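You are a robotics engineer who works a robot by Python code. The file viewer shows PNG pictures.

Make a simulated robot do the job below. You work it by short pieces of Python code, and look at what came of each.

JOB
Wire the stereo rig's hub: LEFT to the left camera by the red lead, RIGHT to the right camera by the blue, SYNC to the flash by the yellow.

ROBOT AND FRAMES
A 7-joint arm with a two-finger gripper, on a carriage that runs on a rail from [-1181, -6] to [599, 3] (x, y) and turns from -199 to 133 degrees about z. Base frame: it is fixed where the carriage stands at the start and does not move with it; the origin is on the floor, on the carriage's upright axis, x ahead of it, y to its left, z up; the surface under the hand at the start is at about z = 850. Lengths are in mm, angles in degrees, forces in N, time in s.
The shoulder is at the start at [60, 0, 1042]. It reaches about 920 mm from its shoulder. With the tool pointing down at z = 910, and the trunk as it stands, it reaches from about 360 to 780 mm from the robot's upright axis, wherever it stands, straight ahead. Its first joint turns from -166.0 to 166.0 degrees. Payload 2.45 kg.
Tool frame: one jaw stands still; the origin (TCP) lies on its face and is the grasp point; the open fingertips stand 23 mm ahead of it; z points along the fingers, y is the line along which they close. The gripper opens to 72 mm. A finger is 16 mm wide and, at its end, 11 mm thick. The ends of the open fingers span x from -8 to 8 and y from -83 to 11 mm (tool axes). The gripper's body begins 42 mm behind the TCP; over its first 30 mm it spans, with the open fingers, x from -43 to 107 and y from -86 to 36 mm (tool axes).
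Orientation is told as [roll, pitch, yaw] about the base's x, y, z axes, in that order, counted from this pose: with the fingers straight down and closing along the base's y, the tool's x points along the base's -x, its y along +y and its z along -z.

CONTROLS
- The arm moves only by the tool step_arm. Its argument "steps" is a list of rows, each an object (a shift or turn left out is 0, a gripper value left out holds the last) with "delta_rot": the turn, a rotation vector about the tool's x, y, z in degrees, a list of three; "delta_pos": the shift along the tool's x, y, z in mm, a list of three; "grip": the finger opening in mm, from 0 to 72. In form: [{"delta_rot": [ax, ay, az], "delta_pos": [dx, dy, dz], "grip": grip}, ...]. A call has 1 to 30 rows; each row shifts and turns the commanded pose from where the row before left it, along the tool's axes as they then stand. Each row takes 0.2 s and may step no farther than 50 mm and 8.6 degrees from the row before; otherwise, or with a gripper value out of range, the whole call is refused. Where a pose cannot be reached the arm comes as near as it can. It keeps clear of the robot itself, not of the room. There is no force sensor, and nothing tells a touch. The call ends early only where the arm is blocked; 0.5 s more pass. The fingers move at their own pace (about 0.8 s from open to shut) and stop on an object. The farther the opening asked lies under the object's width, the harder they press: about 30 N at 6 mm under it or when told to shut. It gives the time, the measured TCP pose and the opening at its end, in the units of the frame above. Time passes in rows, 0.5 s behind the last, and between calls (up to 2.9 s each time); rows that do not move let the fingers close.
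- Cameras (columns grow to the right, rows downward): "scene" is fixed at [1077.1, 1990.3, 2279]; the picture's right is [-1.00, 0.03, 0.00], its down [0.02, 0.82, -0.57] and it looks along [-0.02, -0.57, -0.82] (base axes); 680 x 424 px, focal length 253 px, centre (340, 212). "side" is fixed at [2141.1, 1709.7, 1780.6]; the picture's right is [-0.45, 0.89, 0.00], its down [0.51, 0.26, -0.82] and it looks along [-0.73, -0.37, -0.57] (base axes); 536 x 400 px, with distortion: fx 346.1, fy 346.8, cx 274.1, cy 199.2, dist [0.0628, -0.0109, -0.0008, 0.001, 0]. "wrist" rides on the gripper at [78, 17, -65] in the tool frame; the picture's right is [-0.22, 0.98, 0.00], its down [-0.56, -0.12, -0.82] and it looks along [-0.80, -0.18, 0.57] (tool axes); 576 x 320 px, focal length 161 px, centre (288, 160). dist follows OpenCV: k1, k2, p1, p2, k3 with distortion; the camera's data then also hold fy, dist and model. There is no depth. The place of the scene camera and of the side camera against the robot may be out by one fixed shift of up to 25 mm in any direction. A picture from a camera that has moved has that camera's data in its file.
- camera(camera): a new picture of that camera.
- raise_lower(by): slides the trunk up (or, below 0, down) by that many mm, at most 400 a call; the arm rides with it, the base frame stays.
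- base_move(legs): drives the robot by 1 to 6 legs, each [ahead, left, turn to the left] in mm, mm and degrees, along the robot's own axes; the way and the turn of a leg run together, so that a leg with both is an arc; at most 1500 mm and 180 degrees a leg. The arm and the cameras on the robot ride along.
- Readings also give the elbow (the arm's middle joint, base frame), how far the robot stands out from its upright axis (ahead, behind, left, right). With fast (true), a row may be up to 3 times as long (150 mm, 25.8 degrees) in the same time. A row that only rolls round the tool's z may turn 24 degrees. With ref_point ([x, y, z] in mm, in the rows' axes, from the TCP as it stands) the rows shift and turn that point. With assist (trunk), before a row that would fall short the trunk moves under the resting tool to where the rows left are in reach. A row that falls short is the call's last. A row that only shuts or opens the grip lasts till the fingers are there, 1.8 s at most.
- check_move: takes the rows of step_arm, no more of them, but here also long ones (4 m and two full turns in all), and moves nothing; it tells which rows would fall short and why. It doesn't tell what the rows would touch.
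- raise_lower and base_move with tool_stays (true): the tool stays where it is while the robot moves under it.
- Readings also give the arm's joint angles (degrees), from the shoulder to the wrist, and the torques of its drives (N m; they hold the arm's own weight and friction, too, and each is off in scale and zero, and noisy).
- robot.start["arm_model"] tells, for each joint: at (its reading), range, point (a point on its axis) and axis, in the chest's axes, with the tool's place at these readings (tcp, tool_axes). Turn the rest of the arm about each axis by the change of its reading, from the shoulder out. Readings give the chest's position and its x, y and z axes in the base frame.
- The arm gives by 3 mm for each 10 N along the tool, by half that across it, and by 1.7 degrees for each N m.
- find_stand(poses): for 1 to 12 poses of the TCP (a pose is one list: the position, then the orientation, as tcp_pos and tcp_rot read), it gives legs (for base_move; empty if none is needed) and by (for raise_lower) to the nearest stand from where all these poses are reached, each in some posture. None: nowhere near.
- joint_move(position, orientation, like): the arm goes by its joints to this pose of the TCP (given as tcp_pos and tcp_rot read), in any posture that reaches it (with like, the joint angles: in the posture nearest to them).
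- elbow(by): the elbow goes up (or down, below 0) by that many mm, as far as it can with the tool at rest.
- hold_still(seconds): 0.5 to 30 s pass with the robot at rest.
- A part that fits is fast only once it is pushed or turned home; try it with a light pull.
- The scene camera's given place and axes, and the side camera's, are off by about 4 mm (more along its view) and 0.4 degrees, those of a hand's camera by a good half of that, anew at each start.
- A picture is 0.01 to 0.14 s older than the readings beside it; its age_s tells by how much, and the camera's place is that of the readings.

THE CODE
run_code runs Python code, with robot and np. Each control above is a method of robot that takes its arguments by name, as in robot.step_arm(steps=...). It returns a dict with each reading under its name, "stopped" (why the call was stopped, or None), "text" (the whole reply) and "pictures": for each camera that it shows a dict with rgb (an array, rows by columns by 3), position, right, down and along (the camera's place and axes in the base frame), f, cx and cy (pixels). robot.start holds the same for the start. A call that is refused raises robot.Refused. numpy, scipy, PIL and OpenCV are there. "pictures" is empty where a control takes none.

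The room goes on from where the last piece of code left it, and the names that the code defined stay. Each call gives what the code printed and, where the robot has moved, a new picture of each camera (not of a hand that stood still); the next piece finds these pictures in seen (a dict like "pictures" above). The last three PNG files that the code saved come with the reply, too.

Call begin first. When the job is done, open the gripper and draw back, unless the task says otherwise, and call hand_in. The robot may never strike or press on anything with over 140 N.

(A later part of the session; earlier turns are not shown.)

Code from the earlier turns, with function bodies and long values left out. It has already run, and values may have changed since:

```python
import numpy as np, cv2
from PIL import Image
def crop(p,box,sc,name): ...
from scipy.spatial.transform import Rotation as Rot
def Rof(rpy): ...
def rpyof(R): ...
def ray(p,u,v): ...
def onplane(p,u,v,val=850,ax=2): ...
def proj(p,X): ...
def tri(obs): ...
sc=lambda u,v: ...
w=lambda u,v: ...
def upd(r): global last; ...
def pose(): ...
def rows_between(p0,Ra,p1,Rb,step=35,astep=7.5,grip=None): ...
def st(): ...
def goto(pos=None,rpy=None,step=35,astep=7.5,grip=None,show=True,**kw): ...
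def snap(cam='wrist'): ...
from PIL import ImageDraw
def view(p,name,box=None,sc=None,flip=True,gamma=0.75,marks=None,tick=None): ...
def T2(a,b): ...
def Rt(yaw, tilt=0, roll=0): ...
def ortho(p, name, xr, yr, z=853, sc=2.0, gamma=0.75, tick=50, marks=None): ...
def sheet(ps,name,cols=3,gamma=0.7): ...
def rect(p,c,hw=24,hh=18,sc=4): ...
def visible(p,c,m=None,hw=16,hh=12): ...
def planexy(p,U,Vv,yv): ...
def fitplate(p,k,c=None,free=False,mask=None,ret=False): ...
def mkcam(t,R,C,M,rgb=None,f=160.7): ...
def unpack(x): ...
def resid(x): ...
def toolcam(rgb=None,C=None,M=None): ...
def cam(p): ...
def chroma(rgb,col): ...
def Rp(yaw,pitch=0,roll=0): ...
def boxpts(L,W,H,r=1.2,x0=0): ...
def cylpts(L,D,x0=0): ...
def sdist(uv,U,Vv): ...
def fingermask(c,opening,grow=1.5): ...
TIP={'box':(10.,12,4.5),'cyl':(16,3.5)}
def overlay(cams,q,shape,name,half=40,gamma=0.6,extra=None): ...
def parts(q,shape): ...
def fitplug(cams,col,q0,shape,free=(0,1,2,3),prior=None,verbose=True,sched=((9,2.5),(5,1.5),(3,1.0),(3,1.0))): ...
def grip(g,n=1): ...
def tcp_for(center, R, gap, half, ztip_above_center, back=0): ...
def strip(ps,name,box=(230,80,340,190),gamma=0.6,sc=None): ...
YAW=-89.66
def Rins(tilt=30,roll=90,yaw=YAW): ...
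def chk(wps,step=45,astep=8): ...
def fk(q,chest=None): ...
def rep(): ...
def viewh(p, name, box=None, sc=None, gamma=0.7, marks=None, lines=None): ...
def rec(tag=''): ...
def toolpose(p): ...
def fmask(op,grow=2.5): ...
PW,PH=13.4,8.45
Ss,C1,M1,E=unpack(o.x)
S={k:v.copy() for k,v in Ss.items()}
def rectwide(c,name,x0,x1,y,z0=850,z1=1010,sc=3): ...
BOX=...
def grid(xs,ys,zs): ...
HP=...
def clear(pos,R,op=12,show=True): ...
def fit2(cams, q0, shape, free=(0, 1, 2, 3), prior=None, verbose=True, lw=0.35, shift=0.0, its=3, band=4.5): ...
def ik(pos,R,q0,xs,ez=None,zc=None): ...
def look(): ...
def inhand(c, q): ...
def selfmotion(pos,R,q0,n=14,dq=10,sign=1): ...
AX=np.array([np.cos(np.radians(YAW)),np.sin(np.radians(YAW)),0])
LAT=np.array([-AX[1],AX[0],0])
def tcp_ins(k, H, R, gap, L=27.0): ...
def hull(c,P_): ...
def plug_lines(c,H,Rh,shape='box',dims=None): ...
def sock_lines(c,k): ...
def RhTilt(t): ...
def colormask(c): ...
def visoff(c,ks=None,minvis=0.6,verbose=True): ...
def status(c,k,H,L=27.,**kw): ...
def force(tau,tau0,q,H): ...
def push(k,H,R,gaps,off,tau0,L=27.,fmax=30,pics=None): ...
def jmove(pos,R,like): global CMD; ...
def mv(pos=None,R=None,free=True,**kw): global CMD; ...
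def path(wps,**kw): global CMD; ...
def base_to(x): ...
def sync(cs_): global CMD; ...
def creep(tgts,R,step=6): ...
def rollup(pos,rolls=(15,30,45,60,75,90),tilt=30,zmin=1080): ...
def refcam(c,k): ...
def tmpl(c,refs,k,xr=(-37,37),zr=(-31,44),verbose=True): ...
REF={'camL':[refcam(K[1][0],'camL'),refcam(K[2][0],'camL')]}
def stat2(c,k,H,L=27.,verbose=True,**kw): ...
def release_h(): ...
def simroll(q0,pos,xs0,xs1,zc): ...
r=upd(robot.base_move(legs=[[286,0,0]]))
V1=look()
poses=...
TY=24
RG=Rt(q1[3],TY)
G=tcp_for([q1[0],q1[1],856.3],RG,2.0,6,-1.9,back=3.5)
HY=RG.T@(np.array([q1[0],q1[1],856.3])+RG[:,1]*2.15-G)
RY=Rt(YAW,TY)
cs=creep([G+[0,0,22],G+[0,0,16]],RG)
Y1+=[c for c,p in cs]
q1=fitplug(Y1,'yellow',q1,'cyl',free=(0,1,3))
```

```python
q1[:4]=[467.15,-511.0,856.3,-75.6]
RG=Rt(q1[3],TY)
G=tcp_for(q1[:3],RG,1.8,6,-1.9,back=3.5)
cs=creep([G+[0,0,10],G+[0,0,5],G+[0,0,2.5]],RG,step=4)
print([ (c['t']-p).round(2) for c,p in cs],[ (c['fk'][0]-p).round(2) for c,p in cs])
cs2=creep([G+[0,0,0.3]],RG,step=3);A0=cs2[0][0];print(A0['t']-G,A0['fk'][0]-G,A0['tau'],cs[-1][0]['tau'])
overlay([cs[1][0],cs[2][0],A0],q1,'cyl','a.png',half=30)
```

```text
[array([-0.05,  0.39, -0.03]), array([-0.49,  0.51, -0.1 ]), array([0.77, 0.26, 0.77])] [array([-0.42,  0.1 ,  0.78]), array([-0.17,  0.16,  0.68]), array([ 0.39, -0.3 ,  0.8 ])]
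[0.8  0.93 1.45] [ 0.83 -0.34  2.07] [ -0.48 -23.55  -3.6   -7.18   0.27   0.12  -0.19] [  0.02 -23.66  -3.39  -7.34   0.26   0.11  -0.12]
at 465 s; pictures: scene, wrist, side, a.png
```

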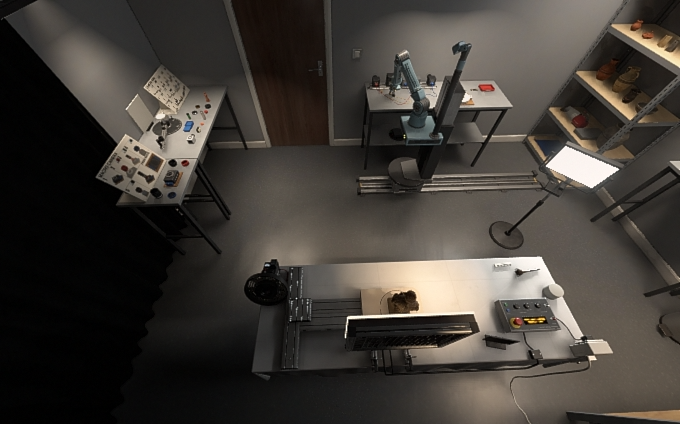

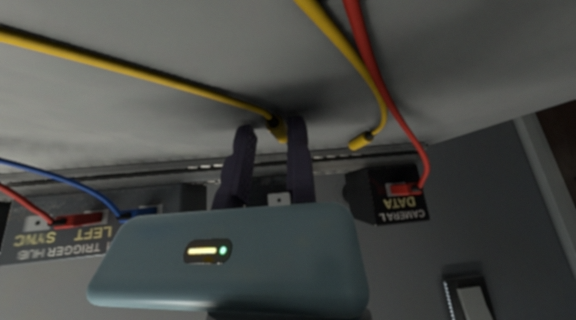

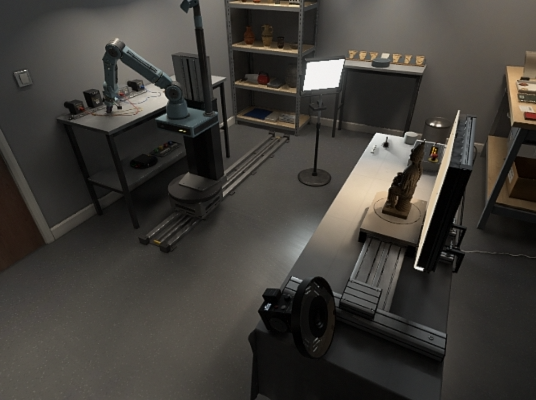

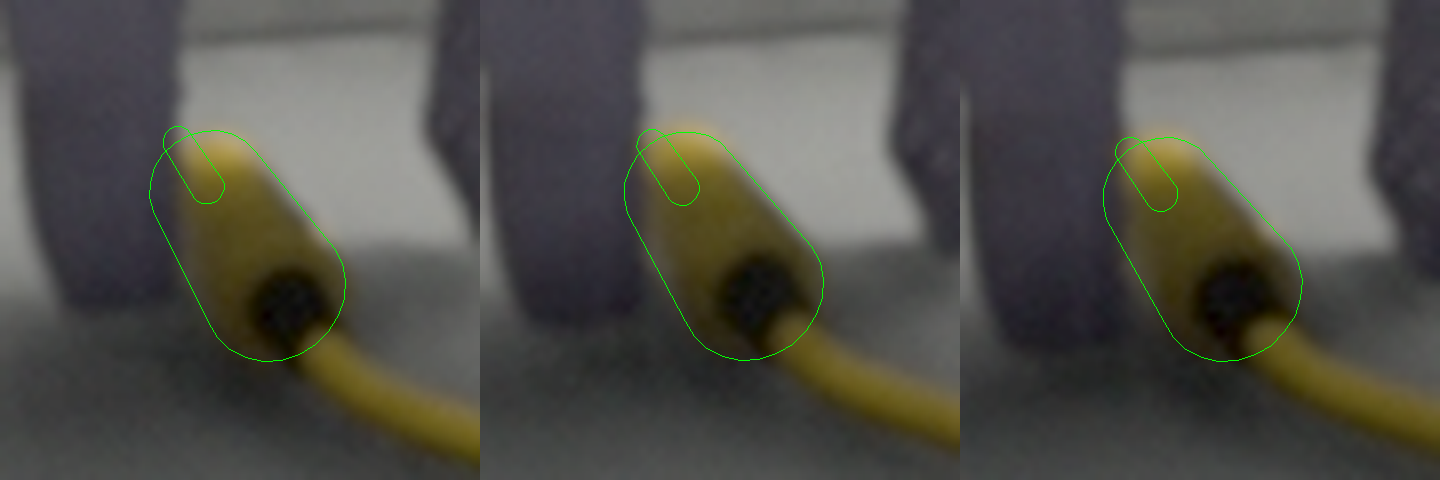

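```python
cs3=creep([G+[-0.5,0,-1.0]],RG,step=3);A1=cs3[0][0];print(A1['t']-G,A1['fk'][0]-G,A1['tau'])
print('plates',visoff(A1))
grip(0,2);A2=look();print(A2['t']-G,A2['fk'][0]-G,A2['tau'],A2['open'])
q1g=q1.copy();q1g[:3]+=RG[:,1]*1.9
overlay([A1,A2],q1g,'cyl','a.png',half=30)
qq=fitplug([A2],'yellow',q1g,'cyl',free=(0,2))
print(inhand(A2,q1g)[0],inhand(A2,qq)[0])
```

```text
[-0.55  0.69  0.09] [-0.79 -0.23  0.65] [  0.44 -24.23  -3.48  -6.99   0.23   0.13  -0.11]
plates None
opening 11.8 [471.6, -495.5, 875.9]
[-0.55  0.59  0.03] [-0.81 -0.16  0.62] [  0.24 -24.05  -3.34  -7.45   0.22   0.07  -0.11] 11.8
yellow [ 469.83 -510.53  857.92  -75.6     0.      0.     26.     12.6    12.6 ] rms 0.151
[-4.57 -5.49 23.02] [-5.42 -4.68 21.62]
at 467 s; pictures: scene, wrist, side, a.png
```

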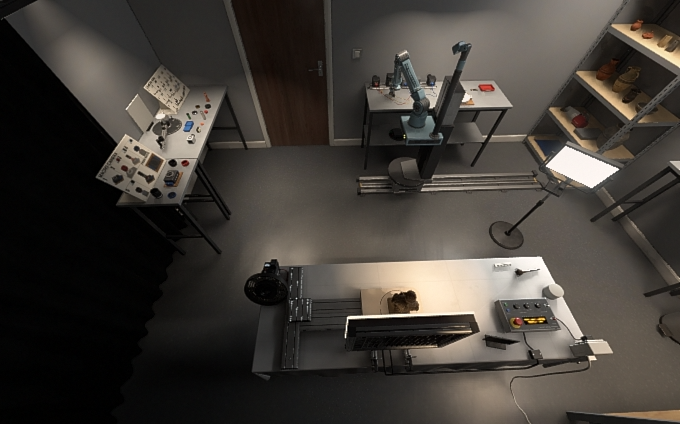

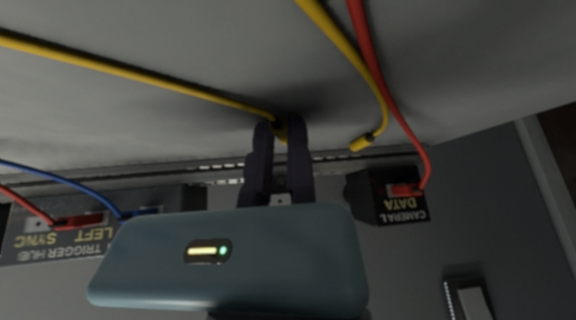

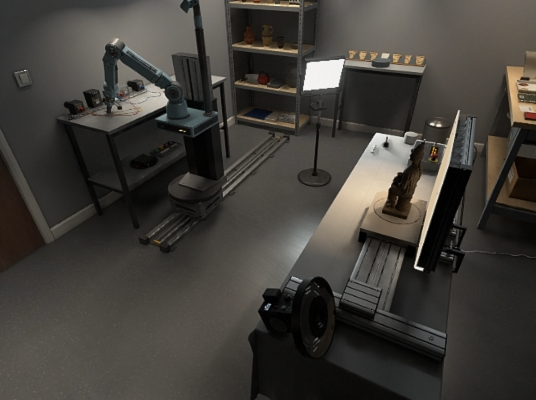

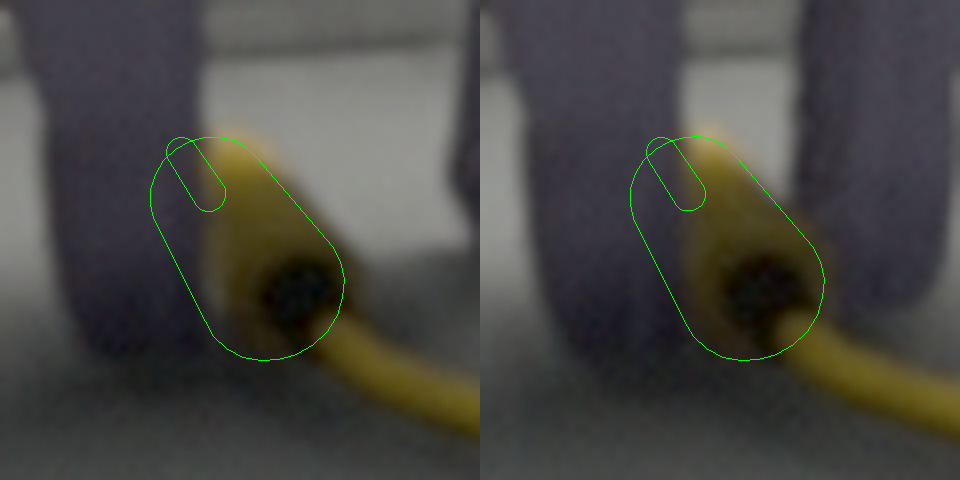

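```python
mv(G+[0,0,25],RG,step=8);B1=look()
mv([450,-490,960],RY,step=15,astep=4,wait=2);B2=look()
def qfrom(c,H,Rh,dims=(26,12.6,12.6)):
    R=c['Rt']@Rh;ax=R[:,0]
    return np.array([*(c['t']+c['Rt']@H),np.degrees(np.arctan2(ax[1],ax[0])),0,0,*dims])
RhY=RY.T@Rp(YAW,0,0);print(RhY)
HY=np.array([-4.6,-5.9,22.6])
def zoom(cs,H,Rh,name,box=(255,100,315,160),sc=10,extra=None,gamma=0.6):
    ims=[]
    for i,c in enumerate(cs):
        im=Image.fromarray((255*(c['rgb']/255.)**gamma).astype(np.uint8)).crop(box).resize(((box[2]-box[0])*sc,(box[3]-box[1])*sc),Image.BICUBIC);d=ImageDraw.Draw(im)
        L=[]
        if H is not None:
            Rw=c['Rt']@Rh;cw=c['t']+c['Rt']@H;a=np.linspace(0,2*np.pi,40)
            ring=lambda x,r:proj(c,np.stack([x+0*a,r*np.cos(a),r*np.sin(a)],1)@Rw.T+cw)
            L=[(ring(13,6),'lime'),(ring(-13,6),'lime'),(ring(28,1.75),'cyan'),(ring(-13,3.3),'red')]
        if extra: L+=extra(c)
        for uv,col in L:
            h=(uv-[box[0],box[1]])*sc;d.line([tuple(x) for x in h]+[tuple(h[0])],fill=col)
        ims.append(np.array(im.rotate(180)))
    Image.fromarray(np.hstack(ims)).save(name)
zoom([A2,B1,B2],HY,RhY,'a.png',sc=8);zoom([A2,B1,B2],None,RhY,'b.png',sc=8)
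```

```text
pos [ 471.9 -495.4  900.1] err [ 0.39  1.21 -0.31] rerr [-0.07 -0.11 -0.06] open 11.8 tau [0.18, -23.66, -3.48, -8.5, 0.19, 0.06, -0.11]
pos [ 448.9 -488.8  959.9] err [-1.1  1.2 -0.1] rerr [-0.1  -0.    0.06] open 11.8 tau [0.35, -20.52, -4.56, -9.3, 0.22, -0.13, -0.15]
[[-0.91  0.   -0.41]
 [-0.    1.    0.  ]
 [ 0.41 -0.   -0.91]]
at 470 s; pictures: scene, wrist, side, a.png, b.png
```

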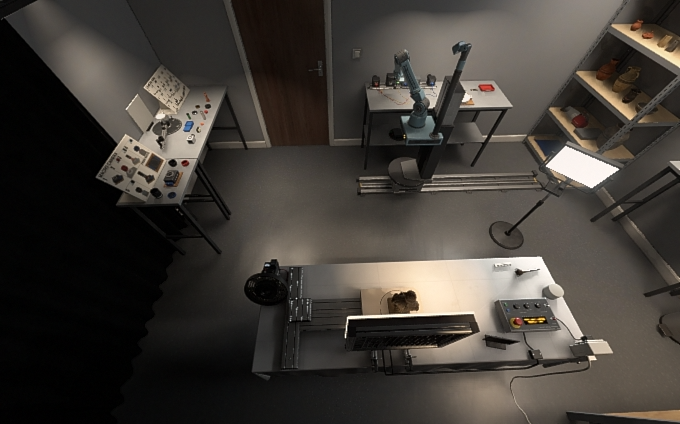

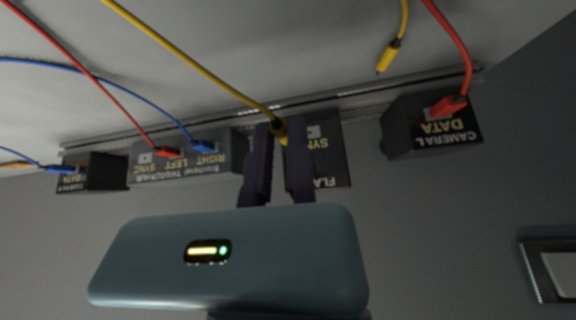

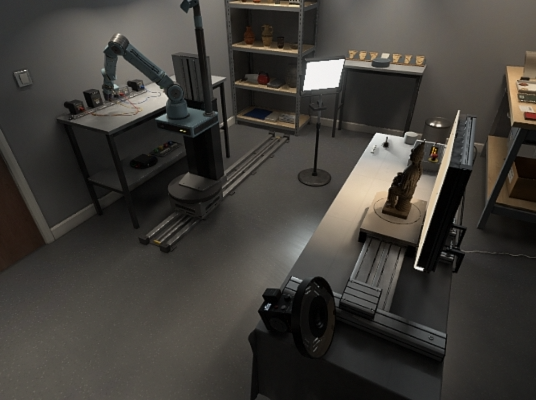

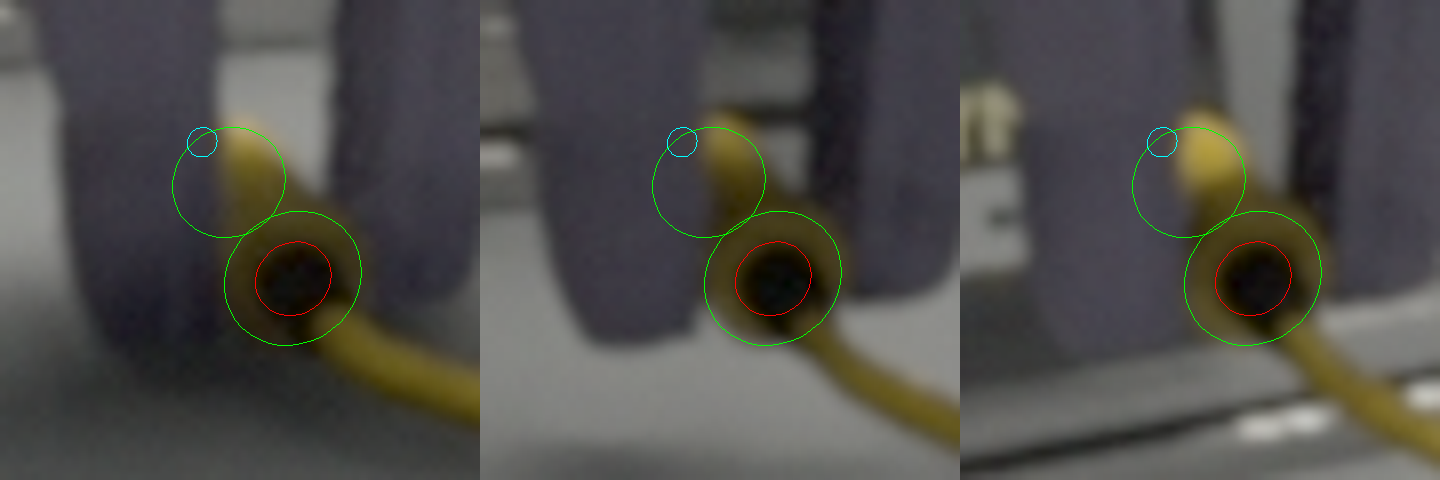

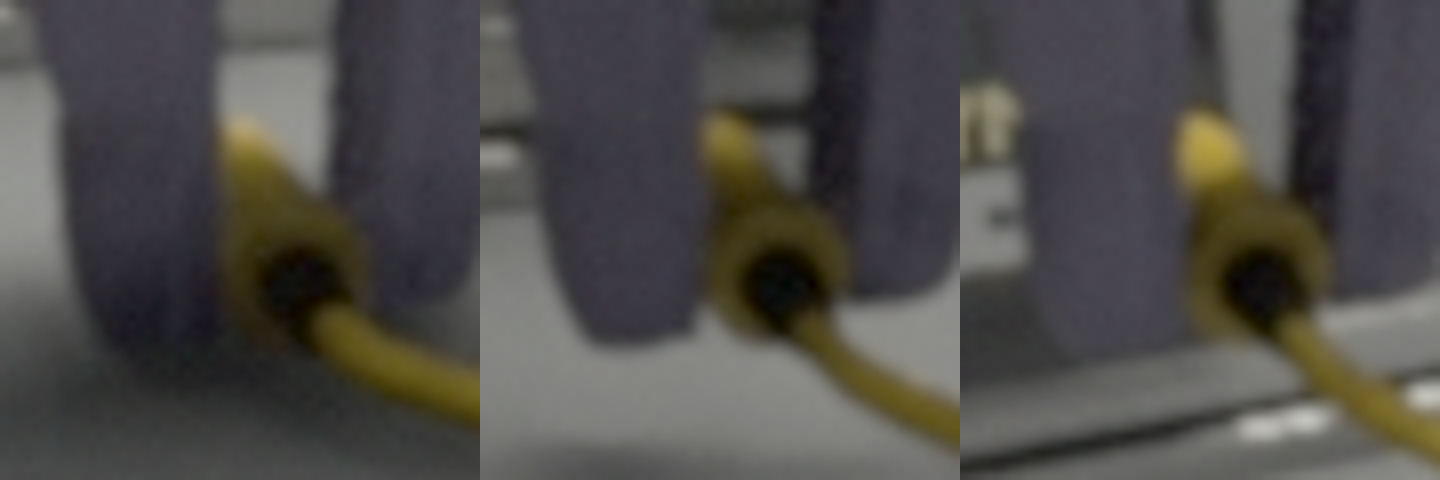

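```python
up_t=RhY[:,2];fw_t=RhY[:,0]
HY=np.array([-4.6,-6.15,22.6])+up_t*0.65+fw_t*0.4
mv([380,-470,985],RY,step=15,wait=1);C1=look()
mv([290,-470,985],RY,step=12,wait=1);C2=look()
mv([200,-480,985],RY,step=10,wait=1);C3=look();rep()
Image.fromarray(np.vstack([(255*(c['rgb'][::-1,::-1]/255.)**0.75).astype(np.uint8) for c in(C1,C2,C3)])).resize((864,1440),Image.BICUBIC).save('a.png')
```

```text
pos [ 380.2 -469.7  986.5] err [0.2 0.3 1.5] rerr [-0.1  -0.    0.06] open 11.8 tau [-0.47, -18.2, -4.25, -9.52, 0.09, -0.04, -0.04]
pos [ 289.5 -470.9  985.2] err [-0.5 -0.9  0.2] rerr [-0.1  -0.    0.16] open 11.8 tau [-0.71, -18.71, -3.5, -9.19, 0.19, -0.17, -0.1]
Traceback (most recent call last):
  File "code97", line 4, in <module>
    mv([290,-470,985],RY,step=12,wait=1);C2=look()
                                            ~~~~^^
  File "code46", line 2, in look
    p=rec();c=cam(p);c['fk']=p['fk'];c['tau']=p['tau'];c['q']=p['q'];return c
              ~~~^^^
  File "code18", line 7, in cam
    c=mkcam(t,R,C1,M1,p['rgb']); c['t']=t;c['Rt']=R;c['open']=p.get('open',72); return c
  File "code17", line 8, in mkcam
    return dict(position=t+R@C,right=A[:,0],down=A[:,1],along=A[:,2],f=f,cx=288.,cy=160.,rgb=rgb)
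                           ~^~
ValueError: matmul: Input operand 1 does not have enough dimensions (has 0, gufunc core with signature (n?,k),(k,m?)->(n?,m?) requires 1)
at 474 s; pictures: scene, wrist, side
```

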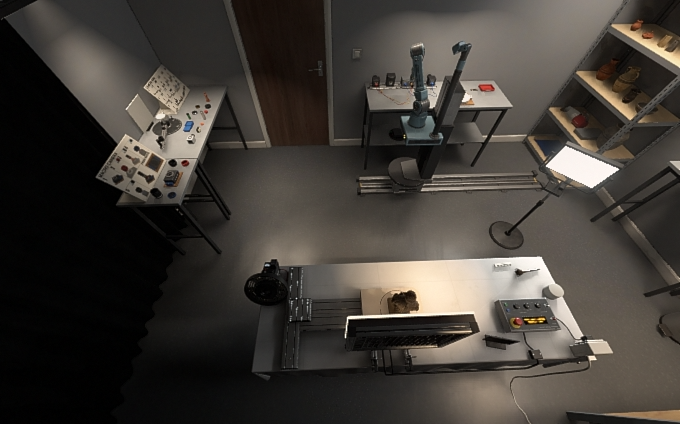

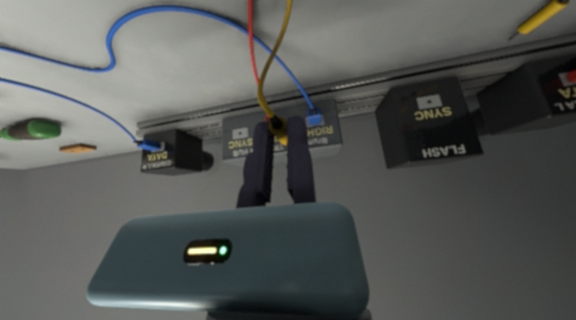

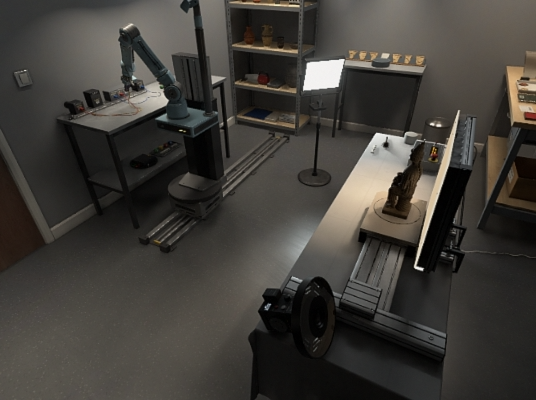

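```python
KC1=C1
C1=B2['Rt'].T@(B2['position']-B2['t']);print(C1,KC1['Rt'].T@(KC1['position']-KC1['t']))
KC2=look()
mv([200,-480,985],RY,step=10,wait=1);KC3=look();rep()
Image.fromarray(np.vstack([(255*(c['rgb'][::-1,::-1]/255.)**0.75).astype(np.uint8) for c in(KC1,KC2,KC3)])).resize((864,1440),Image.BICUBIC).save('a.png')
```

```text
[ 79.9   17.14 -64.35] [ 79.9   17.14 -64.35]
pos [ 198.8 -479.7  985.6] err [-1.2  0.3  0.6] rerr [-0.1  -0.    0.16] open 11.8 tau [0.59, -18.84, -3.22, -8.95, 0.34, -0.05, -0.12]
   fk [ 200.29 -479.95  985.13] elbow [ 349. -223. 1376.] ax6 [ 0.09 -0.99 -0.1 ] q [74.0, 29.7, -40.3, 120.1, 59.4, 32.2, -84.5]
at 476 s; pictures: scene, wrist, side, a.png
```

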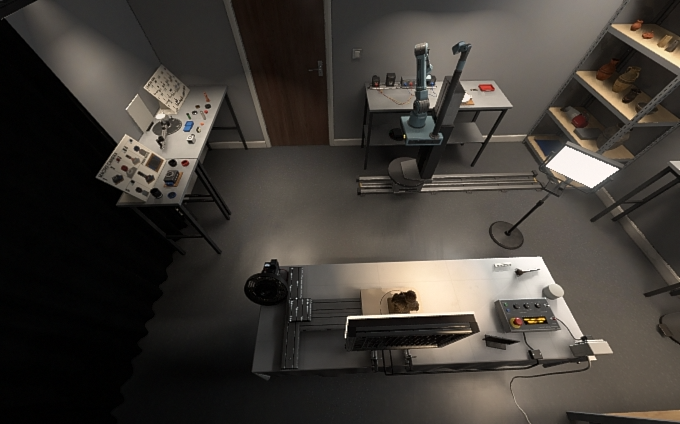

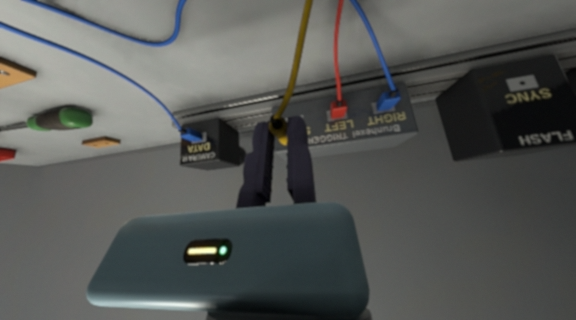

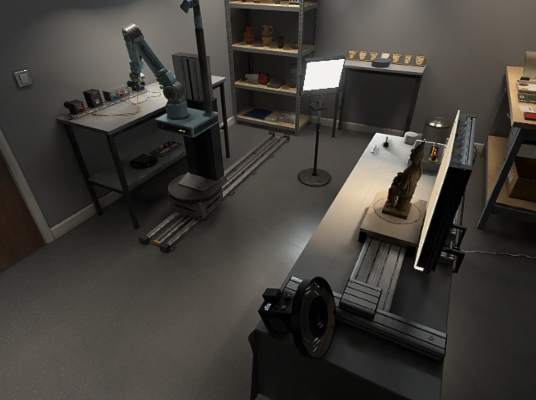

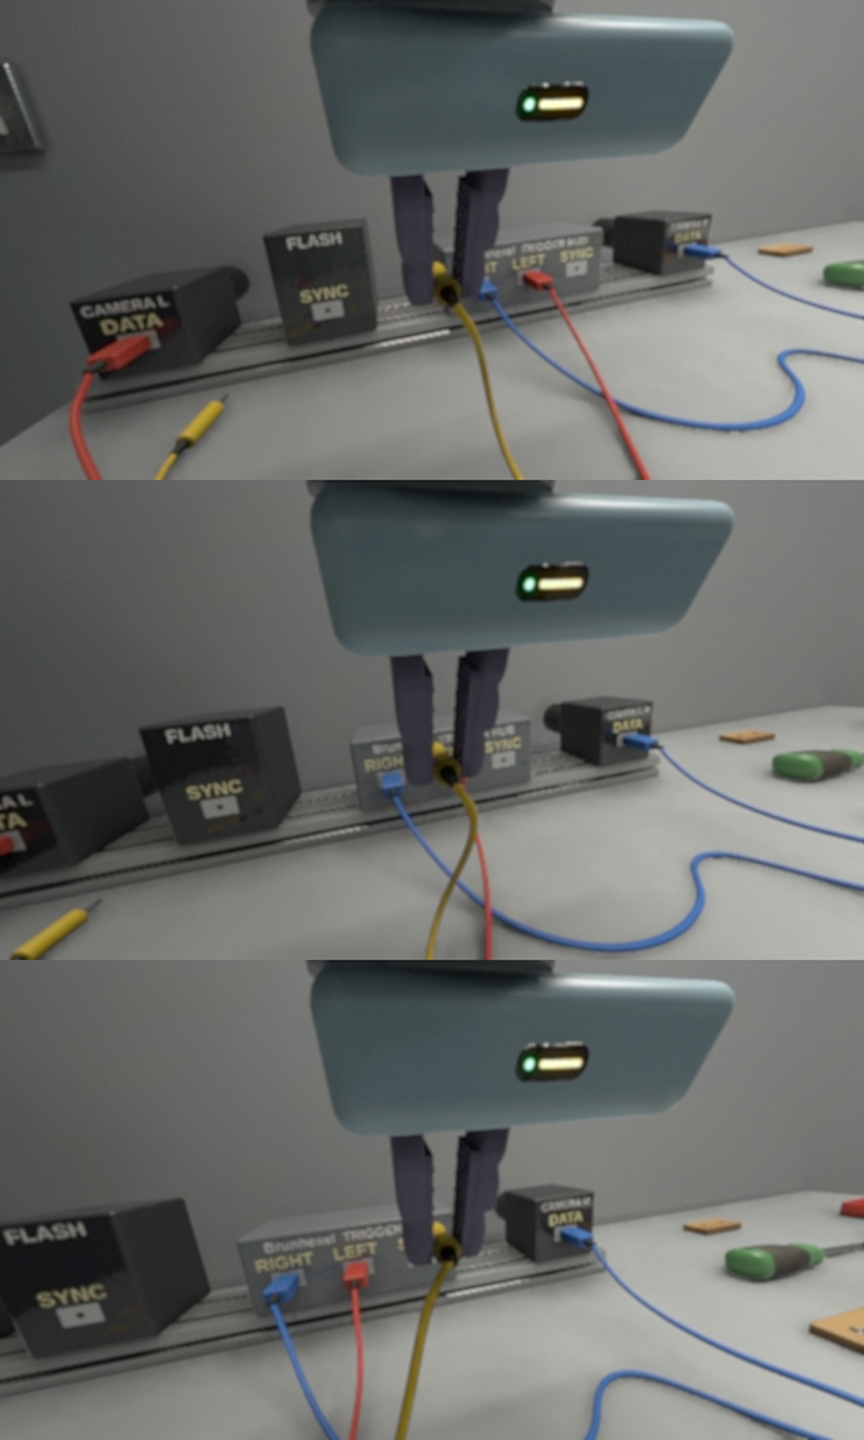

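```python
def tcpY(k,gap,off=(0,0),H=None): return tcp_ins(k,HY if H is None else H,RY,gap,26.)+LAT*off[0]+[0,0,off[1]]
RF=[]
mv(tcpY('SYNC',45,(-10,35)),RY,step=10,wait=1)
for g,o in((24,(0,26)),(24,(-38,12)),(24,(-40,0))):
    mv(tcpY('SYNC',g,o),RY,step=8,wait=2);c=look();RF.append(c);print(visoff(c,['SYNC'],minvis=0.4))
def plate_lines(k):
    def f(c):
        a=np.linspace(0,2*np.pi,30)
        return [(proj(c,S[k]+np.array([[PW,0,PH],[PW,0,-PH],[-PW,0,-PH],[-PW,0,PH]])),'magenta'),(proj(c,S[k]+np.stack([2.2*np.cos(a),0*a,2.2*np.sin(a)],1)),'magenta')]
    return f
zoom(RF,HY,RhY,'a.png',box=(240,80,360,190),sc=4,extra=plate_lines('SYNC'))
rep()
```

```text
pos [ 186.8 -526.4  965.8] err [-0.95  1.06  1.14] rerr [-0.1  -0.    0.06] open 11.8 tau [0.54, -22.32, -4.17, -9.68, 0.29, 0.07, -0.08]
pos [ 197.2 -546.9  955.9] err [-0.67  1.5   0.24] rerr [-0.1  -0.    0.06] open 11.8 tau [-0.01, -23.64, -4.37, -9.57, 0.23, 0.05, -0.11]
None
pos [ 159.9 -548.   942.2] err [0.03 0.62 0.54] rerr [-0.1  -0.    0.06] open 11.8 tau [-0.38, -25.75, -4.64, -8.82, 0.34, 0.01, -0.1]
   plate SYNC vis 1.0 off [-0.12  0.65] e 0.043
[-0.12  0.65]
pos [ 157.5 -549.2  927.9] err [-0.37 -0.56 -1.76] rerr [-0.1  -0.    0.16] open 11.8 tau [0.83, -25.34, -4.15, -9.81, 0.39, 0.09, -0.17]
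   plate SYNC vis 1.0 off [0.2  0.21] e 0.052
[0.2  0.21]
   fk [ 158.7  -549.61  927.91] elbow [ 321. -299. 1314.] ax6 [ 0.04 -0.99 -0.1 ] q [83.7, 42.9, -34.4, 106.3, 63.0, 35.6, -88.0]
at 482 s; pictures: scene, wrist, side, a.png
```

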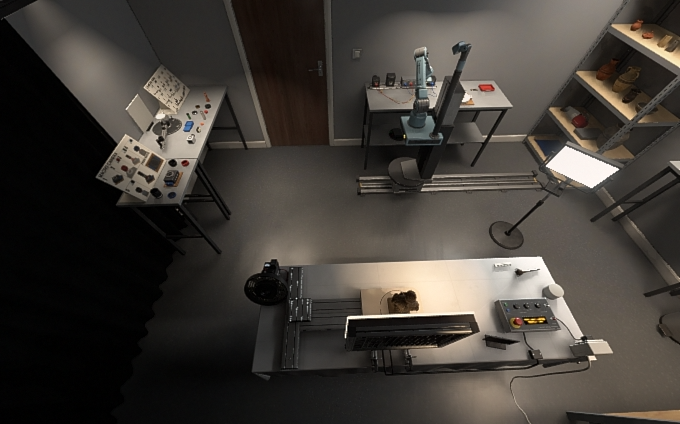

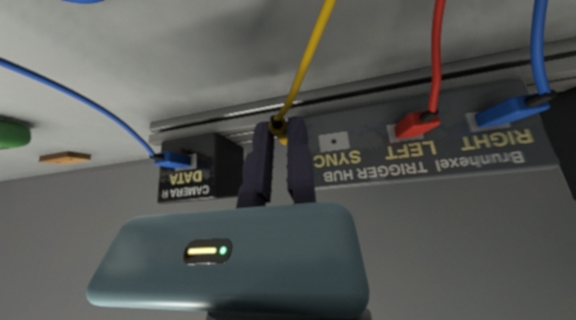

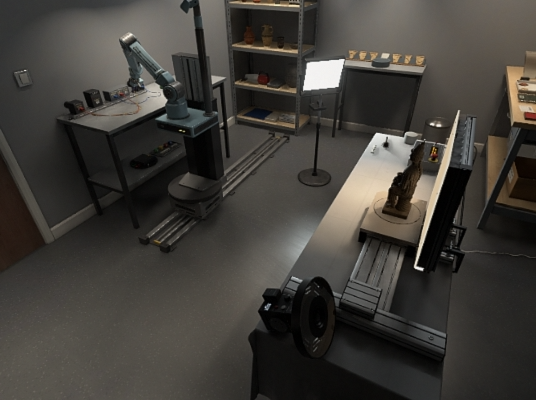

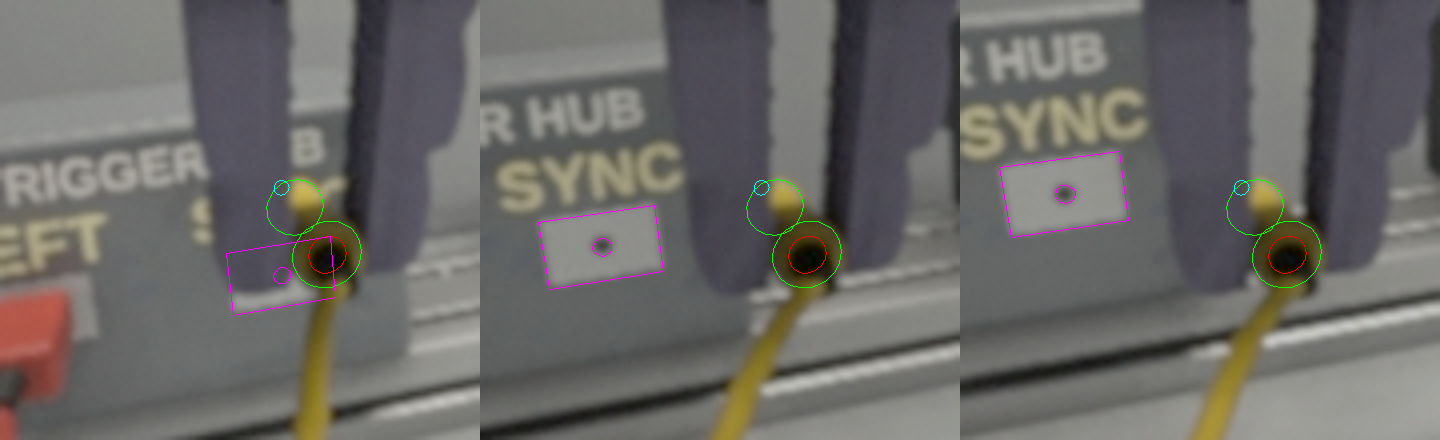

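```python
REF['SYNC']=[refcam(c,'SYNC') for c in RF[1:]]
KW=dict(xr=(-37,85),zr=(12,41))
for c in RF: stat2(c,'SYNC',HY,26.,**KW)
mv(tcpY('SYNC',22),RY,step=8,wait=2);D1=look();stat2(D1,'SYNC',HY,26.,**KW)
# in-hand silhouette fit in the tool frame, averaged over well-lit pictures
av=np.mean([c['rgb'].astype(float) for c in RF[1:]],0).astype(np.uint8)
cc=mkcam(np.zeros(3),Rt(0,TY),C1,M1,av);cc['t']=np.zeros(3);cc['Rt']=Rt(0,TY);cc['open']=11.8
q0=qfrom(cc,HY,RhY,(26,12.2,12.2));print(q0)
for fr in((1,2),(1,2,7),(1,2,4,7)): fitplug([cc],'yellow',q0,'cyl',free=fr)
zoom([cc,D1],HY,RhY,'a.png',box=(255,105,310,160),sc=12,extra=None)
```

```text
tmpl [-0.34  0.7   1.01] 7666 corr 0.97
lat,up,gap: read [-0.41 26.08 24.81] tmpl [-0.07 25.38 24.8 ] fk [ 0.45 25.67 24.58] cmd [-40.04  -0.32  23.83]
   tmpl [-0.08  0.68  1.  ] 12180 corr 0.99
lat,up,gap: read [-38.19  11.8   24.34] tmpl [-38.11  11.12  24.34] fk [-37.41  11.05  23.86] cmd [-40.03  -0.33  23.84]
   tmpl [0.16 0.18 0.98] 12322 corr 0.99
lat,up,gap: read [-40.17  -1.88  23.81] tmpl [-40.33  -2.06  23.81] fk [-39.13  -1.74  22.98] cmd [-40.03  -0.33  23.85]
pos [ 198.4 -551.   929. ] err [ 0.52 -0.6  -0.66] rerr [-0.1  -0.    0.16] open 11.8 tau [-0.14, -24.06, -4.15, -9.15, 0.35, 0.04, -0.12]
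   tmpl [-0.54  0.43  0.96] 7964 corr 0.97
lat,up,gap: read [-0.37 -0.47 21.5 ] tmpl [ 0.16 -0.9  21.5 ] fk [ 0.88 -1.01 20.67] cmd [ 0.14 -0.1  21.82]
[ 13.79  -6.15 -18.13  -0.     0.     0.    26.    12.2   12.2 ]
yellow [ 13.79  -6.75 -18.68  -0.     0.     0.    26.    12.2   12.2 ] rms 0.323
yellow [ 13.79  -8.17 -20.53  -0.     0.     0.    26.    13.66  12.2 ] rms 0.358
yellow [ 13.79  -6.94 -23.05  -0.    57.94   0.    26.     7.77  12.2 ] rms 0.409
at 484 s; pictures: scene, wrist, side, a.png
```

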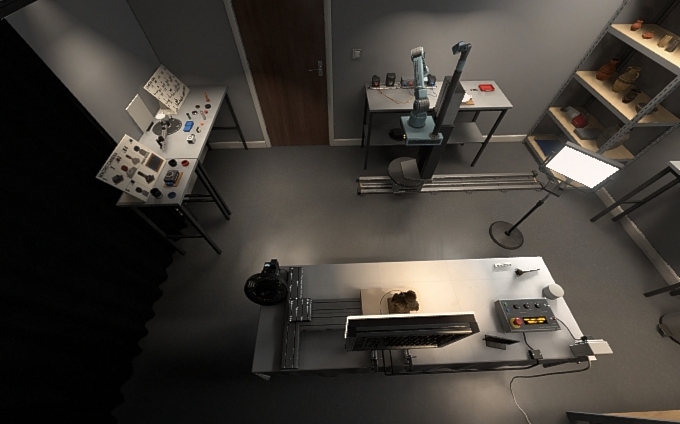

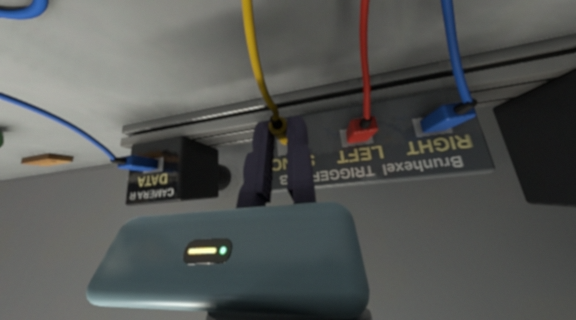

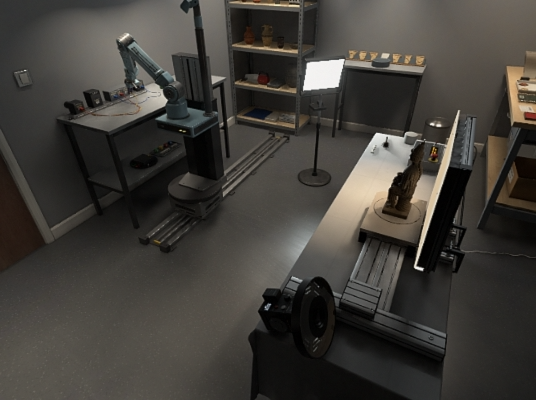

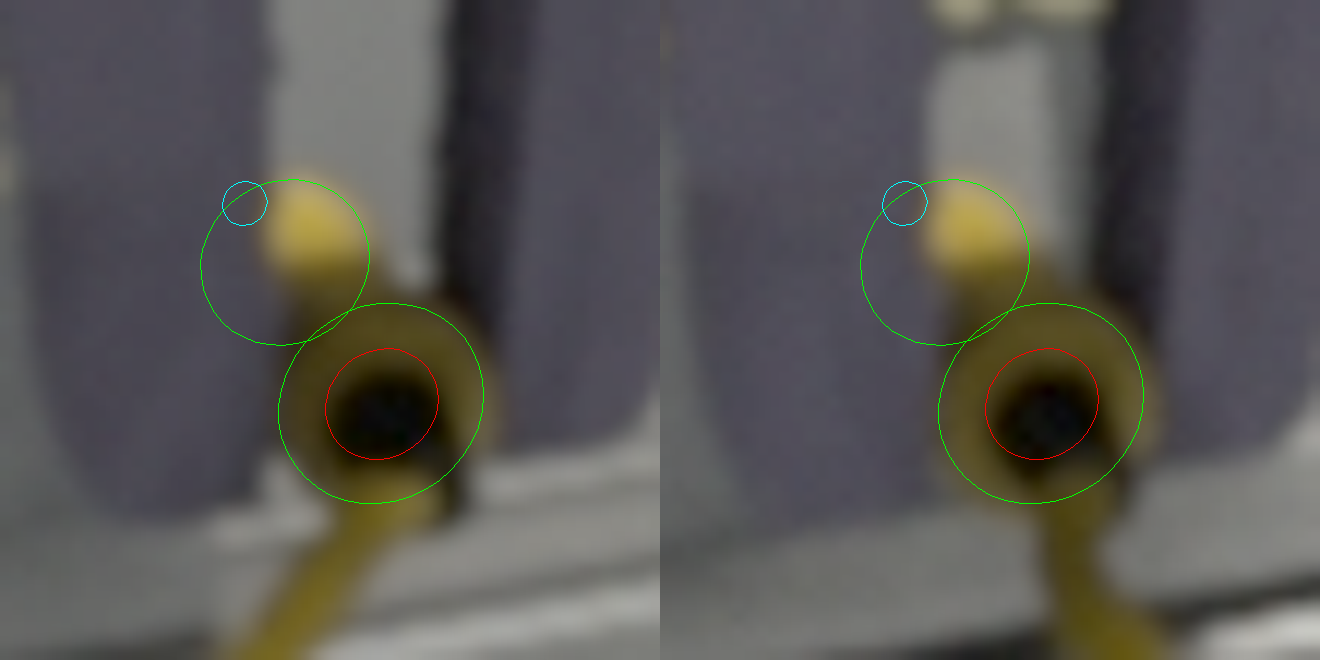

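```python
HY[1]=-6.25
def pushY(k,gaps,off,tau0,fmax=20,pics=None,H=None):
    H=HY if H is None else H
    for g in gaps:
        mv(tcpY(k,g,off,H),RY,step=3,free=False,show=False)
        c=look();F=force(c['tau'],tau0,c['q'],H);o=tmpl(c,REF[k],k,verbose=False,**KW)
        f=lambda t:(lambda d:np.array([d@LAT,d[2],-(d@AX)-13]))(t+c['Rt']@H-S[k])
        e=np.degrees(Rot.from_matrix(c['Rt']@RY.T).as_rotvec())
        print('cmd',g,'read',f(c['t']),'tmpl',f(c['t']-[o[0],0,o[1]])[:2],'fk',f(c['fk'][0]),'F lat,up,push',np.array([F@LAT,F[2],F@AX]).round(1),'rot',e.round(1),'open',c['open'])
        if pics is not None: pics.append(c)
        if np.linalg.norm(F)>fmax: print('force limit');break
    return c
off=np.array([0.,0.8]);pics=[]
c=pushY('SYNC',[20,18.5,17],off,D1['tau'],pics=pics)
tauY=np.mean([p['tau'] for p in pics],0);print([p['tau'] for p in pics])
```

```text
cmd 20 read [ 0.13  0.04 19.3 ] tmpl [ 0.13 -0.16] fk [ 1.51  0.05 18.81] F lat,up,push [ 0.1  1.1 -0.6] rot [-0.1 -0.   0.1] open 11.8
cmd 18.5 read [-0.6  -0.17 17.83] tmpl [ 0.23 -0.41] fk [ 0.9   0.22 17.78] F lat,up,push [ 0.3  1.6 -1.1] rot [-0.1 -0.1  0.1] open 11.8
cmd 17 read [-0.29 -0.32 16.88] tmpl [ 0.18 -0.4 ] fk [ 1.06 -0.73 16.92] F lat,up,push [-0.2  1.4 -0.9] rot [-0.1 -0.   0.1] open 11.8
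[array([ -0.42, -24.47,  -4.5 ,  -9.32,   0.3 ,   0.06,  -0.11]), array([ -0.36, -24.65,  -4.53,  -9.31,   0.27,   0.12,  -0.07]), array([  0.07, -24.44,  -4.88,  -9.42,   0.27,   0.08,  -0.1 ])]
at 485 s; pictures: scene, wrist, side
```

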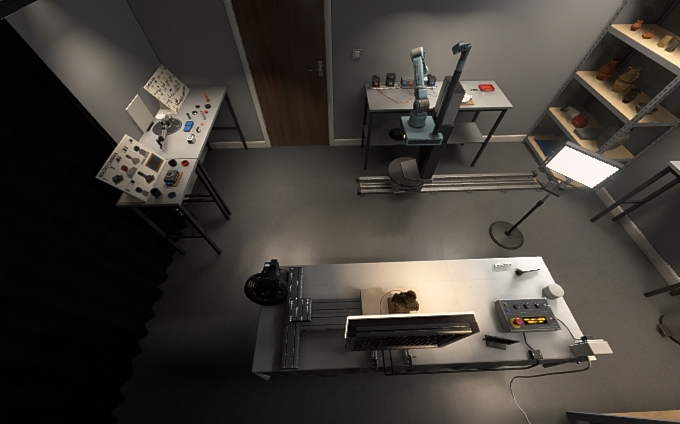

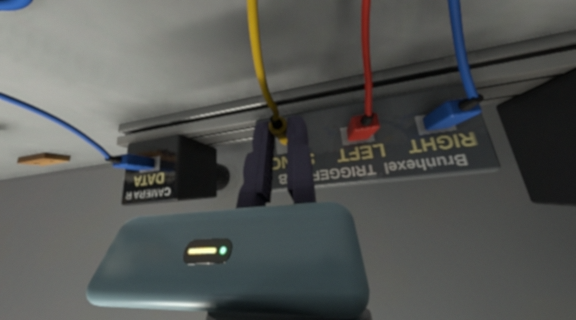

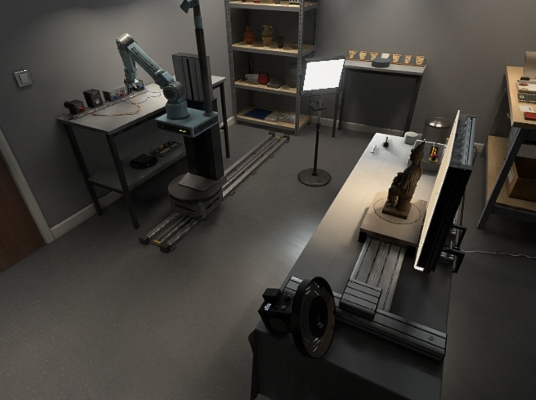

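```python
off=np.array([-0.1,1.15])
c=pushY('SYNC',[15.5,14,12.5,11,9.5],off,tauY,fmax=9,pics=pics)
zoom([pics[2],pics[-1]],HY,RhY,'a.png',box=(255,105,310,160),sc=12,extra=plate_lines('SYNC'))
```

```text
cmd 15.5 read [-1.35  0.42 15.58] tmpl [-0.98  0.63] fk [-0.96  0.48 15.61] F lat,up,push [ 0.1  0.3 -1.2] rot [-0.1 -0.   0.2] open 11.8
cmd 14 read [-0.26 -0.41 14.82] tmpl [-0.58  0.3 ] fk [ 0.19 -0.01 13.85] F lat,up,push [-0.  -0.1  0.2] rot [-0.1 -0.   0.1] open 11.8
cmd 12.5 read [-0.2   0.78 13.53] tmpl [-0.19  1.04] fk [ 0.52  1.35 12.12] F lat,up,push [-0.8 -1.5  1.1] rot [-0.2 -0.   0.2] open 11.8
cmd 11 read [-0.79 -0.36 11.52] tmpl [0.12 0.73] fk [ 0.54  1.07 11.56] F lat,up,push [-0.7 -2.2  2.2] rot [-0.2 -0.1  0.1] open 11.8
cmd 9.5 read [-0.68  0.99 11.1 ] tmpl [-0.07  0.96] fk [ 1.54  1.2  10.  ] F lat,up,push [-1.2 -0.6  4.7] rot [-0.1 -0.1  0.1] open 11.8
at 488 s; pictures: scene, wrist, side, a.png
```

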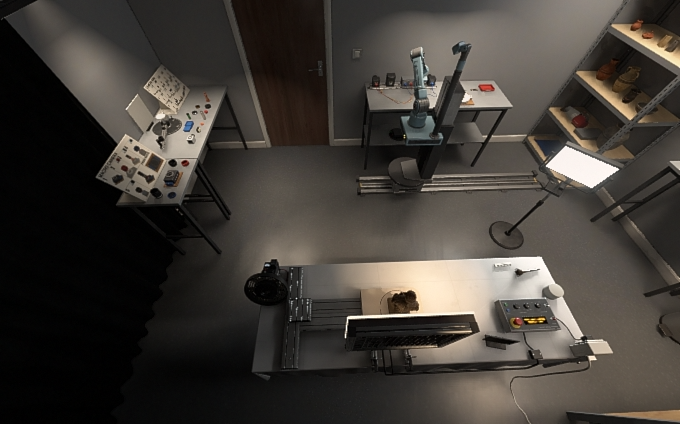

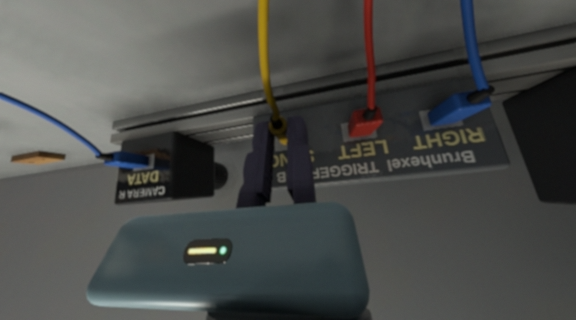

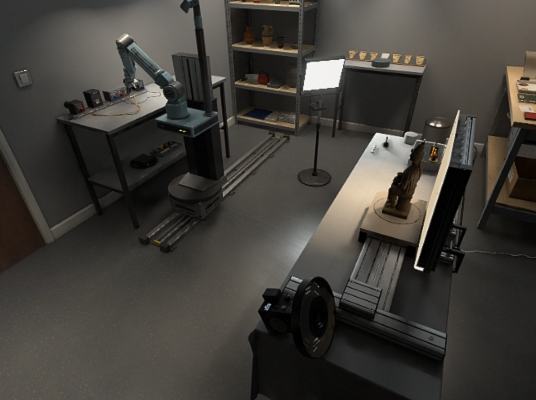

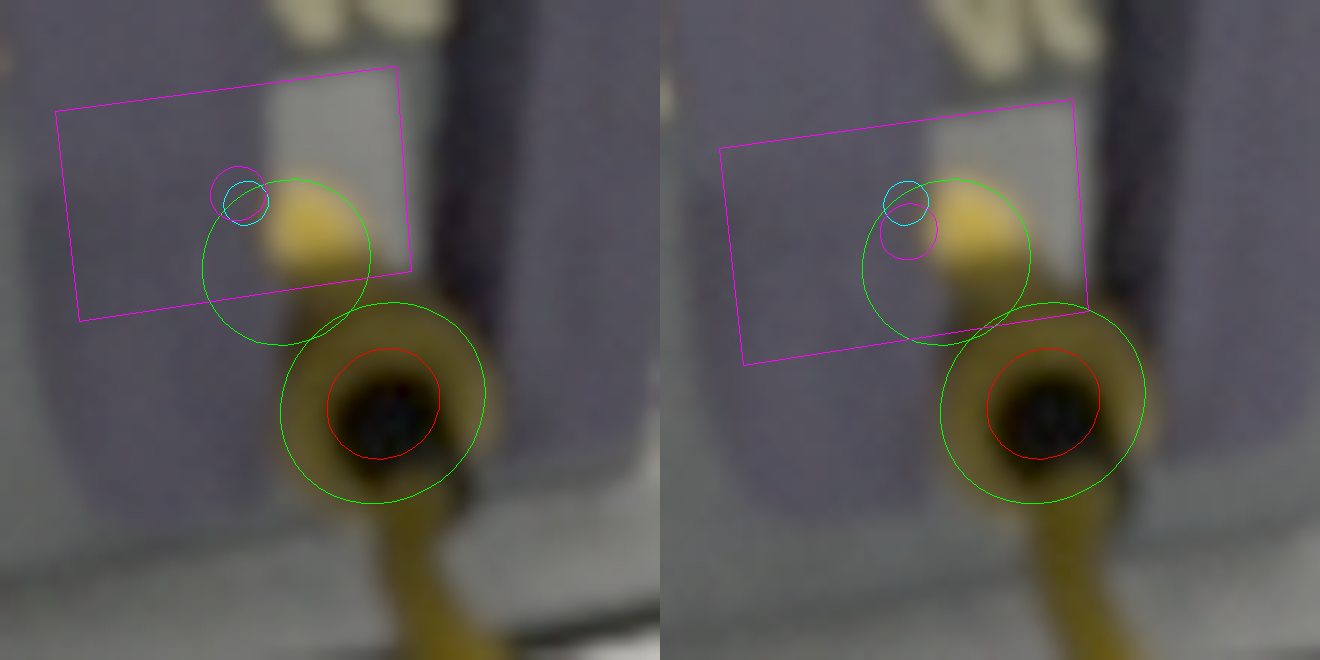

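```python
c=pushY('SYNC',[8,6.5,5],off,tauY,fmax=12,pics=pics)
zoom([pics[2],pics[-1]],HY,RhY,'a.png',box=(255,105,310,160),sc=12,extra=plate_lines('SYNC'))
```

```text
cmd 8 read [-0.08  1.1   8.03] tmpl [0.17 0.78] fk [1.52 0.93 8.06] F lat,up,push [-0.8  0.1  4.2] rot [-0.  -0.2  0.2] open 11.8
cmd 6.5 read [-0.01  0.3   7.64] tmpl [-0.01  1.09] fk [0.61 0.83 6.91] F lat,up,push [0.6 1.6 4.9] rot [0.1 0.  0.1] open 11.8
cmd 5 read [-0.3   0.8   7.15] tmpl [0.07 1.18] fk [0.84 1.3  6.66] F lat,up,push [-0.5  0.5  5.9] rot [ 0.3  0.1 -0. ] open 11.8
at 490 s; pictures: scene, wrist, side, a.png
```

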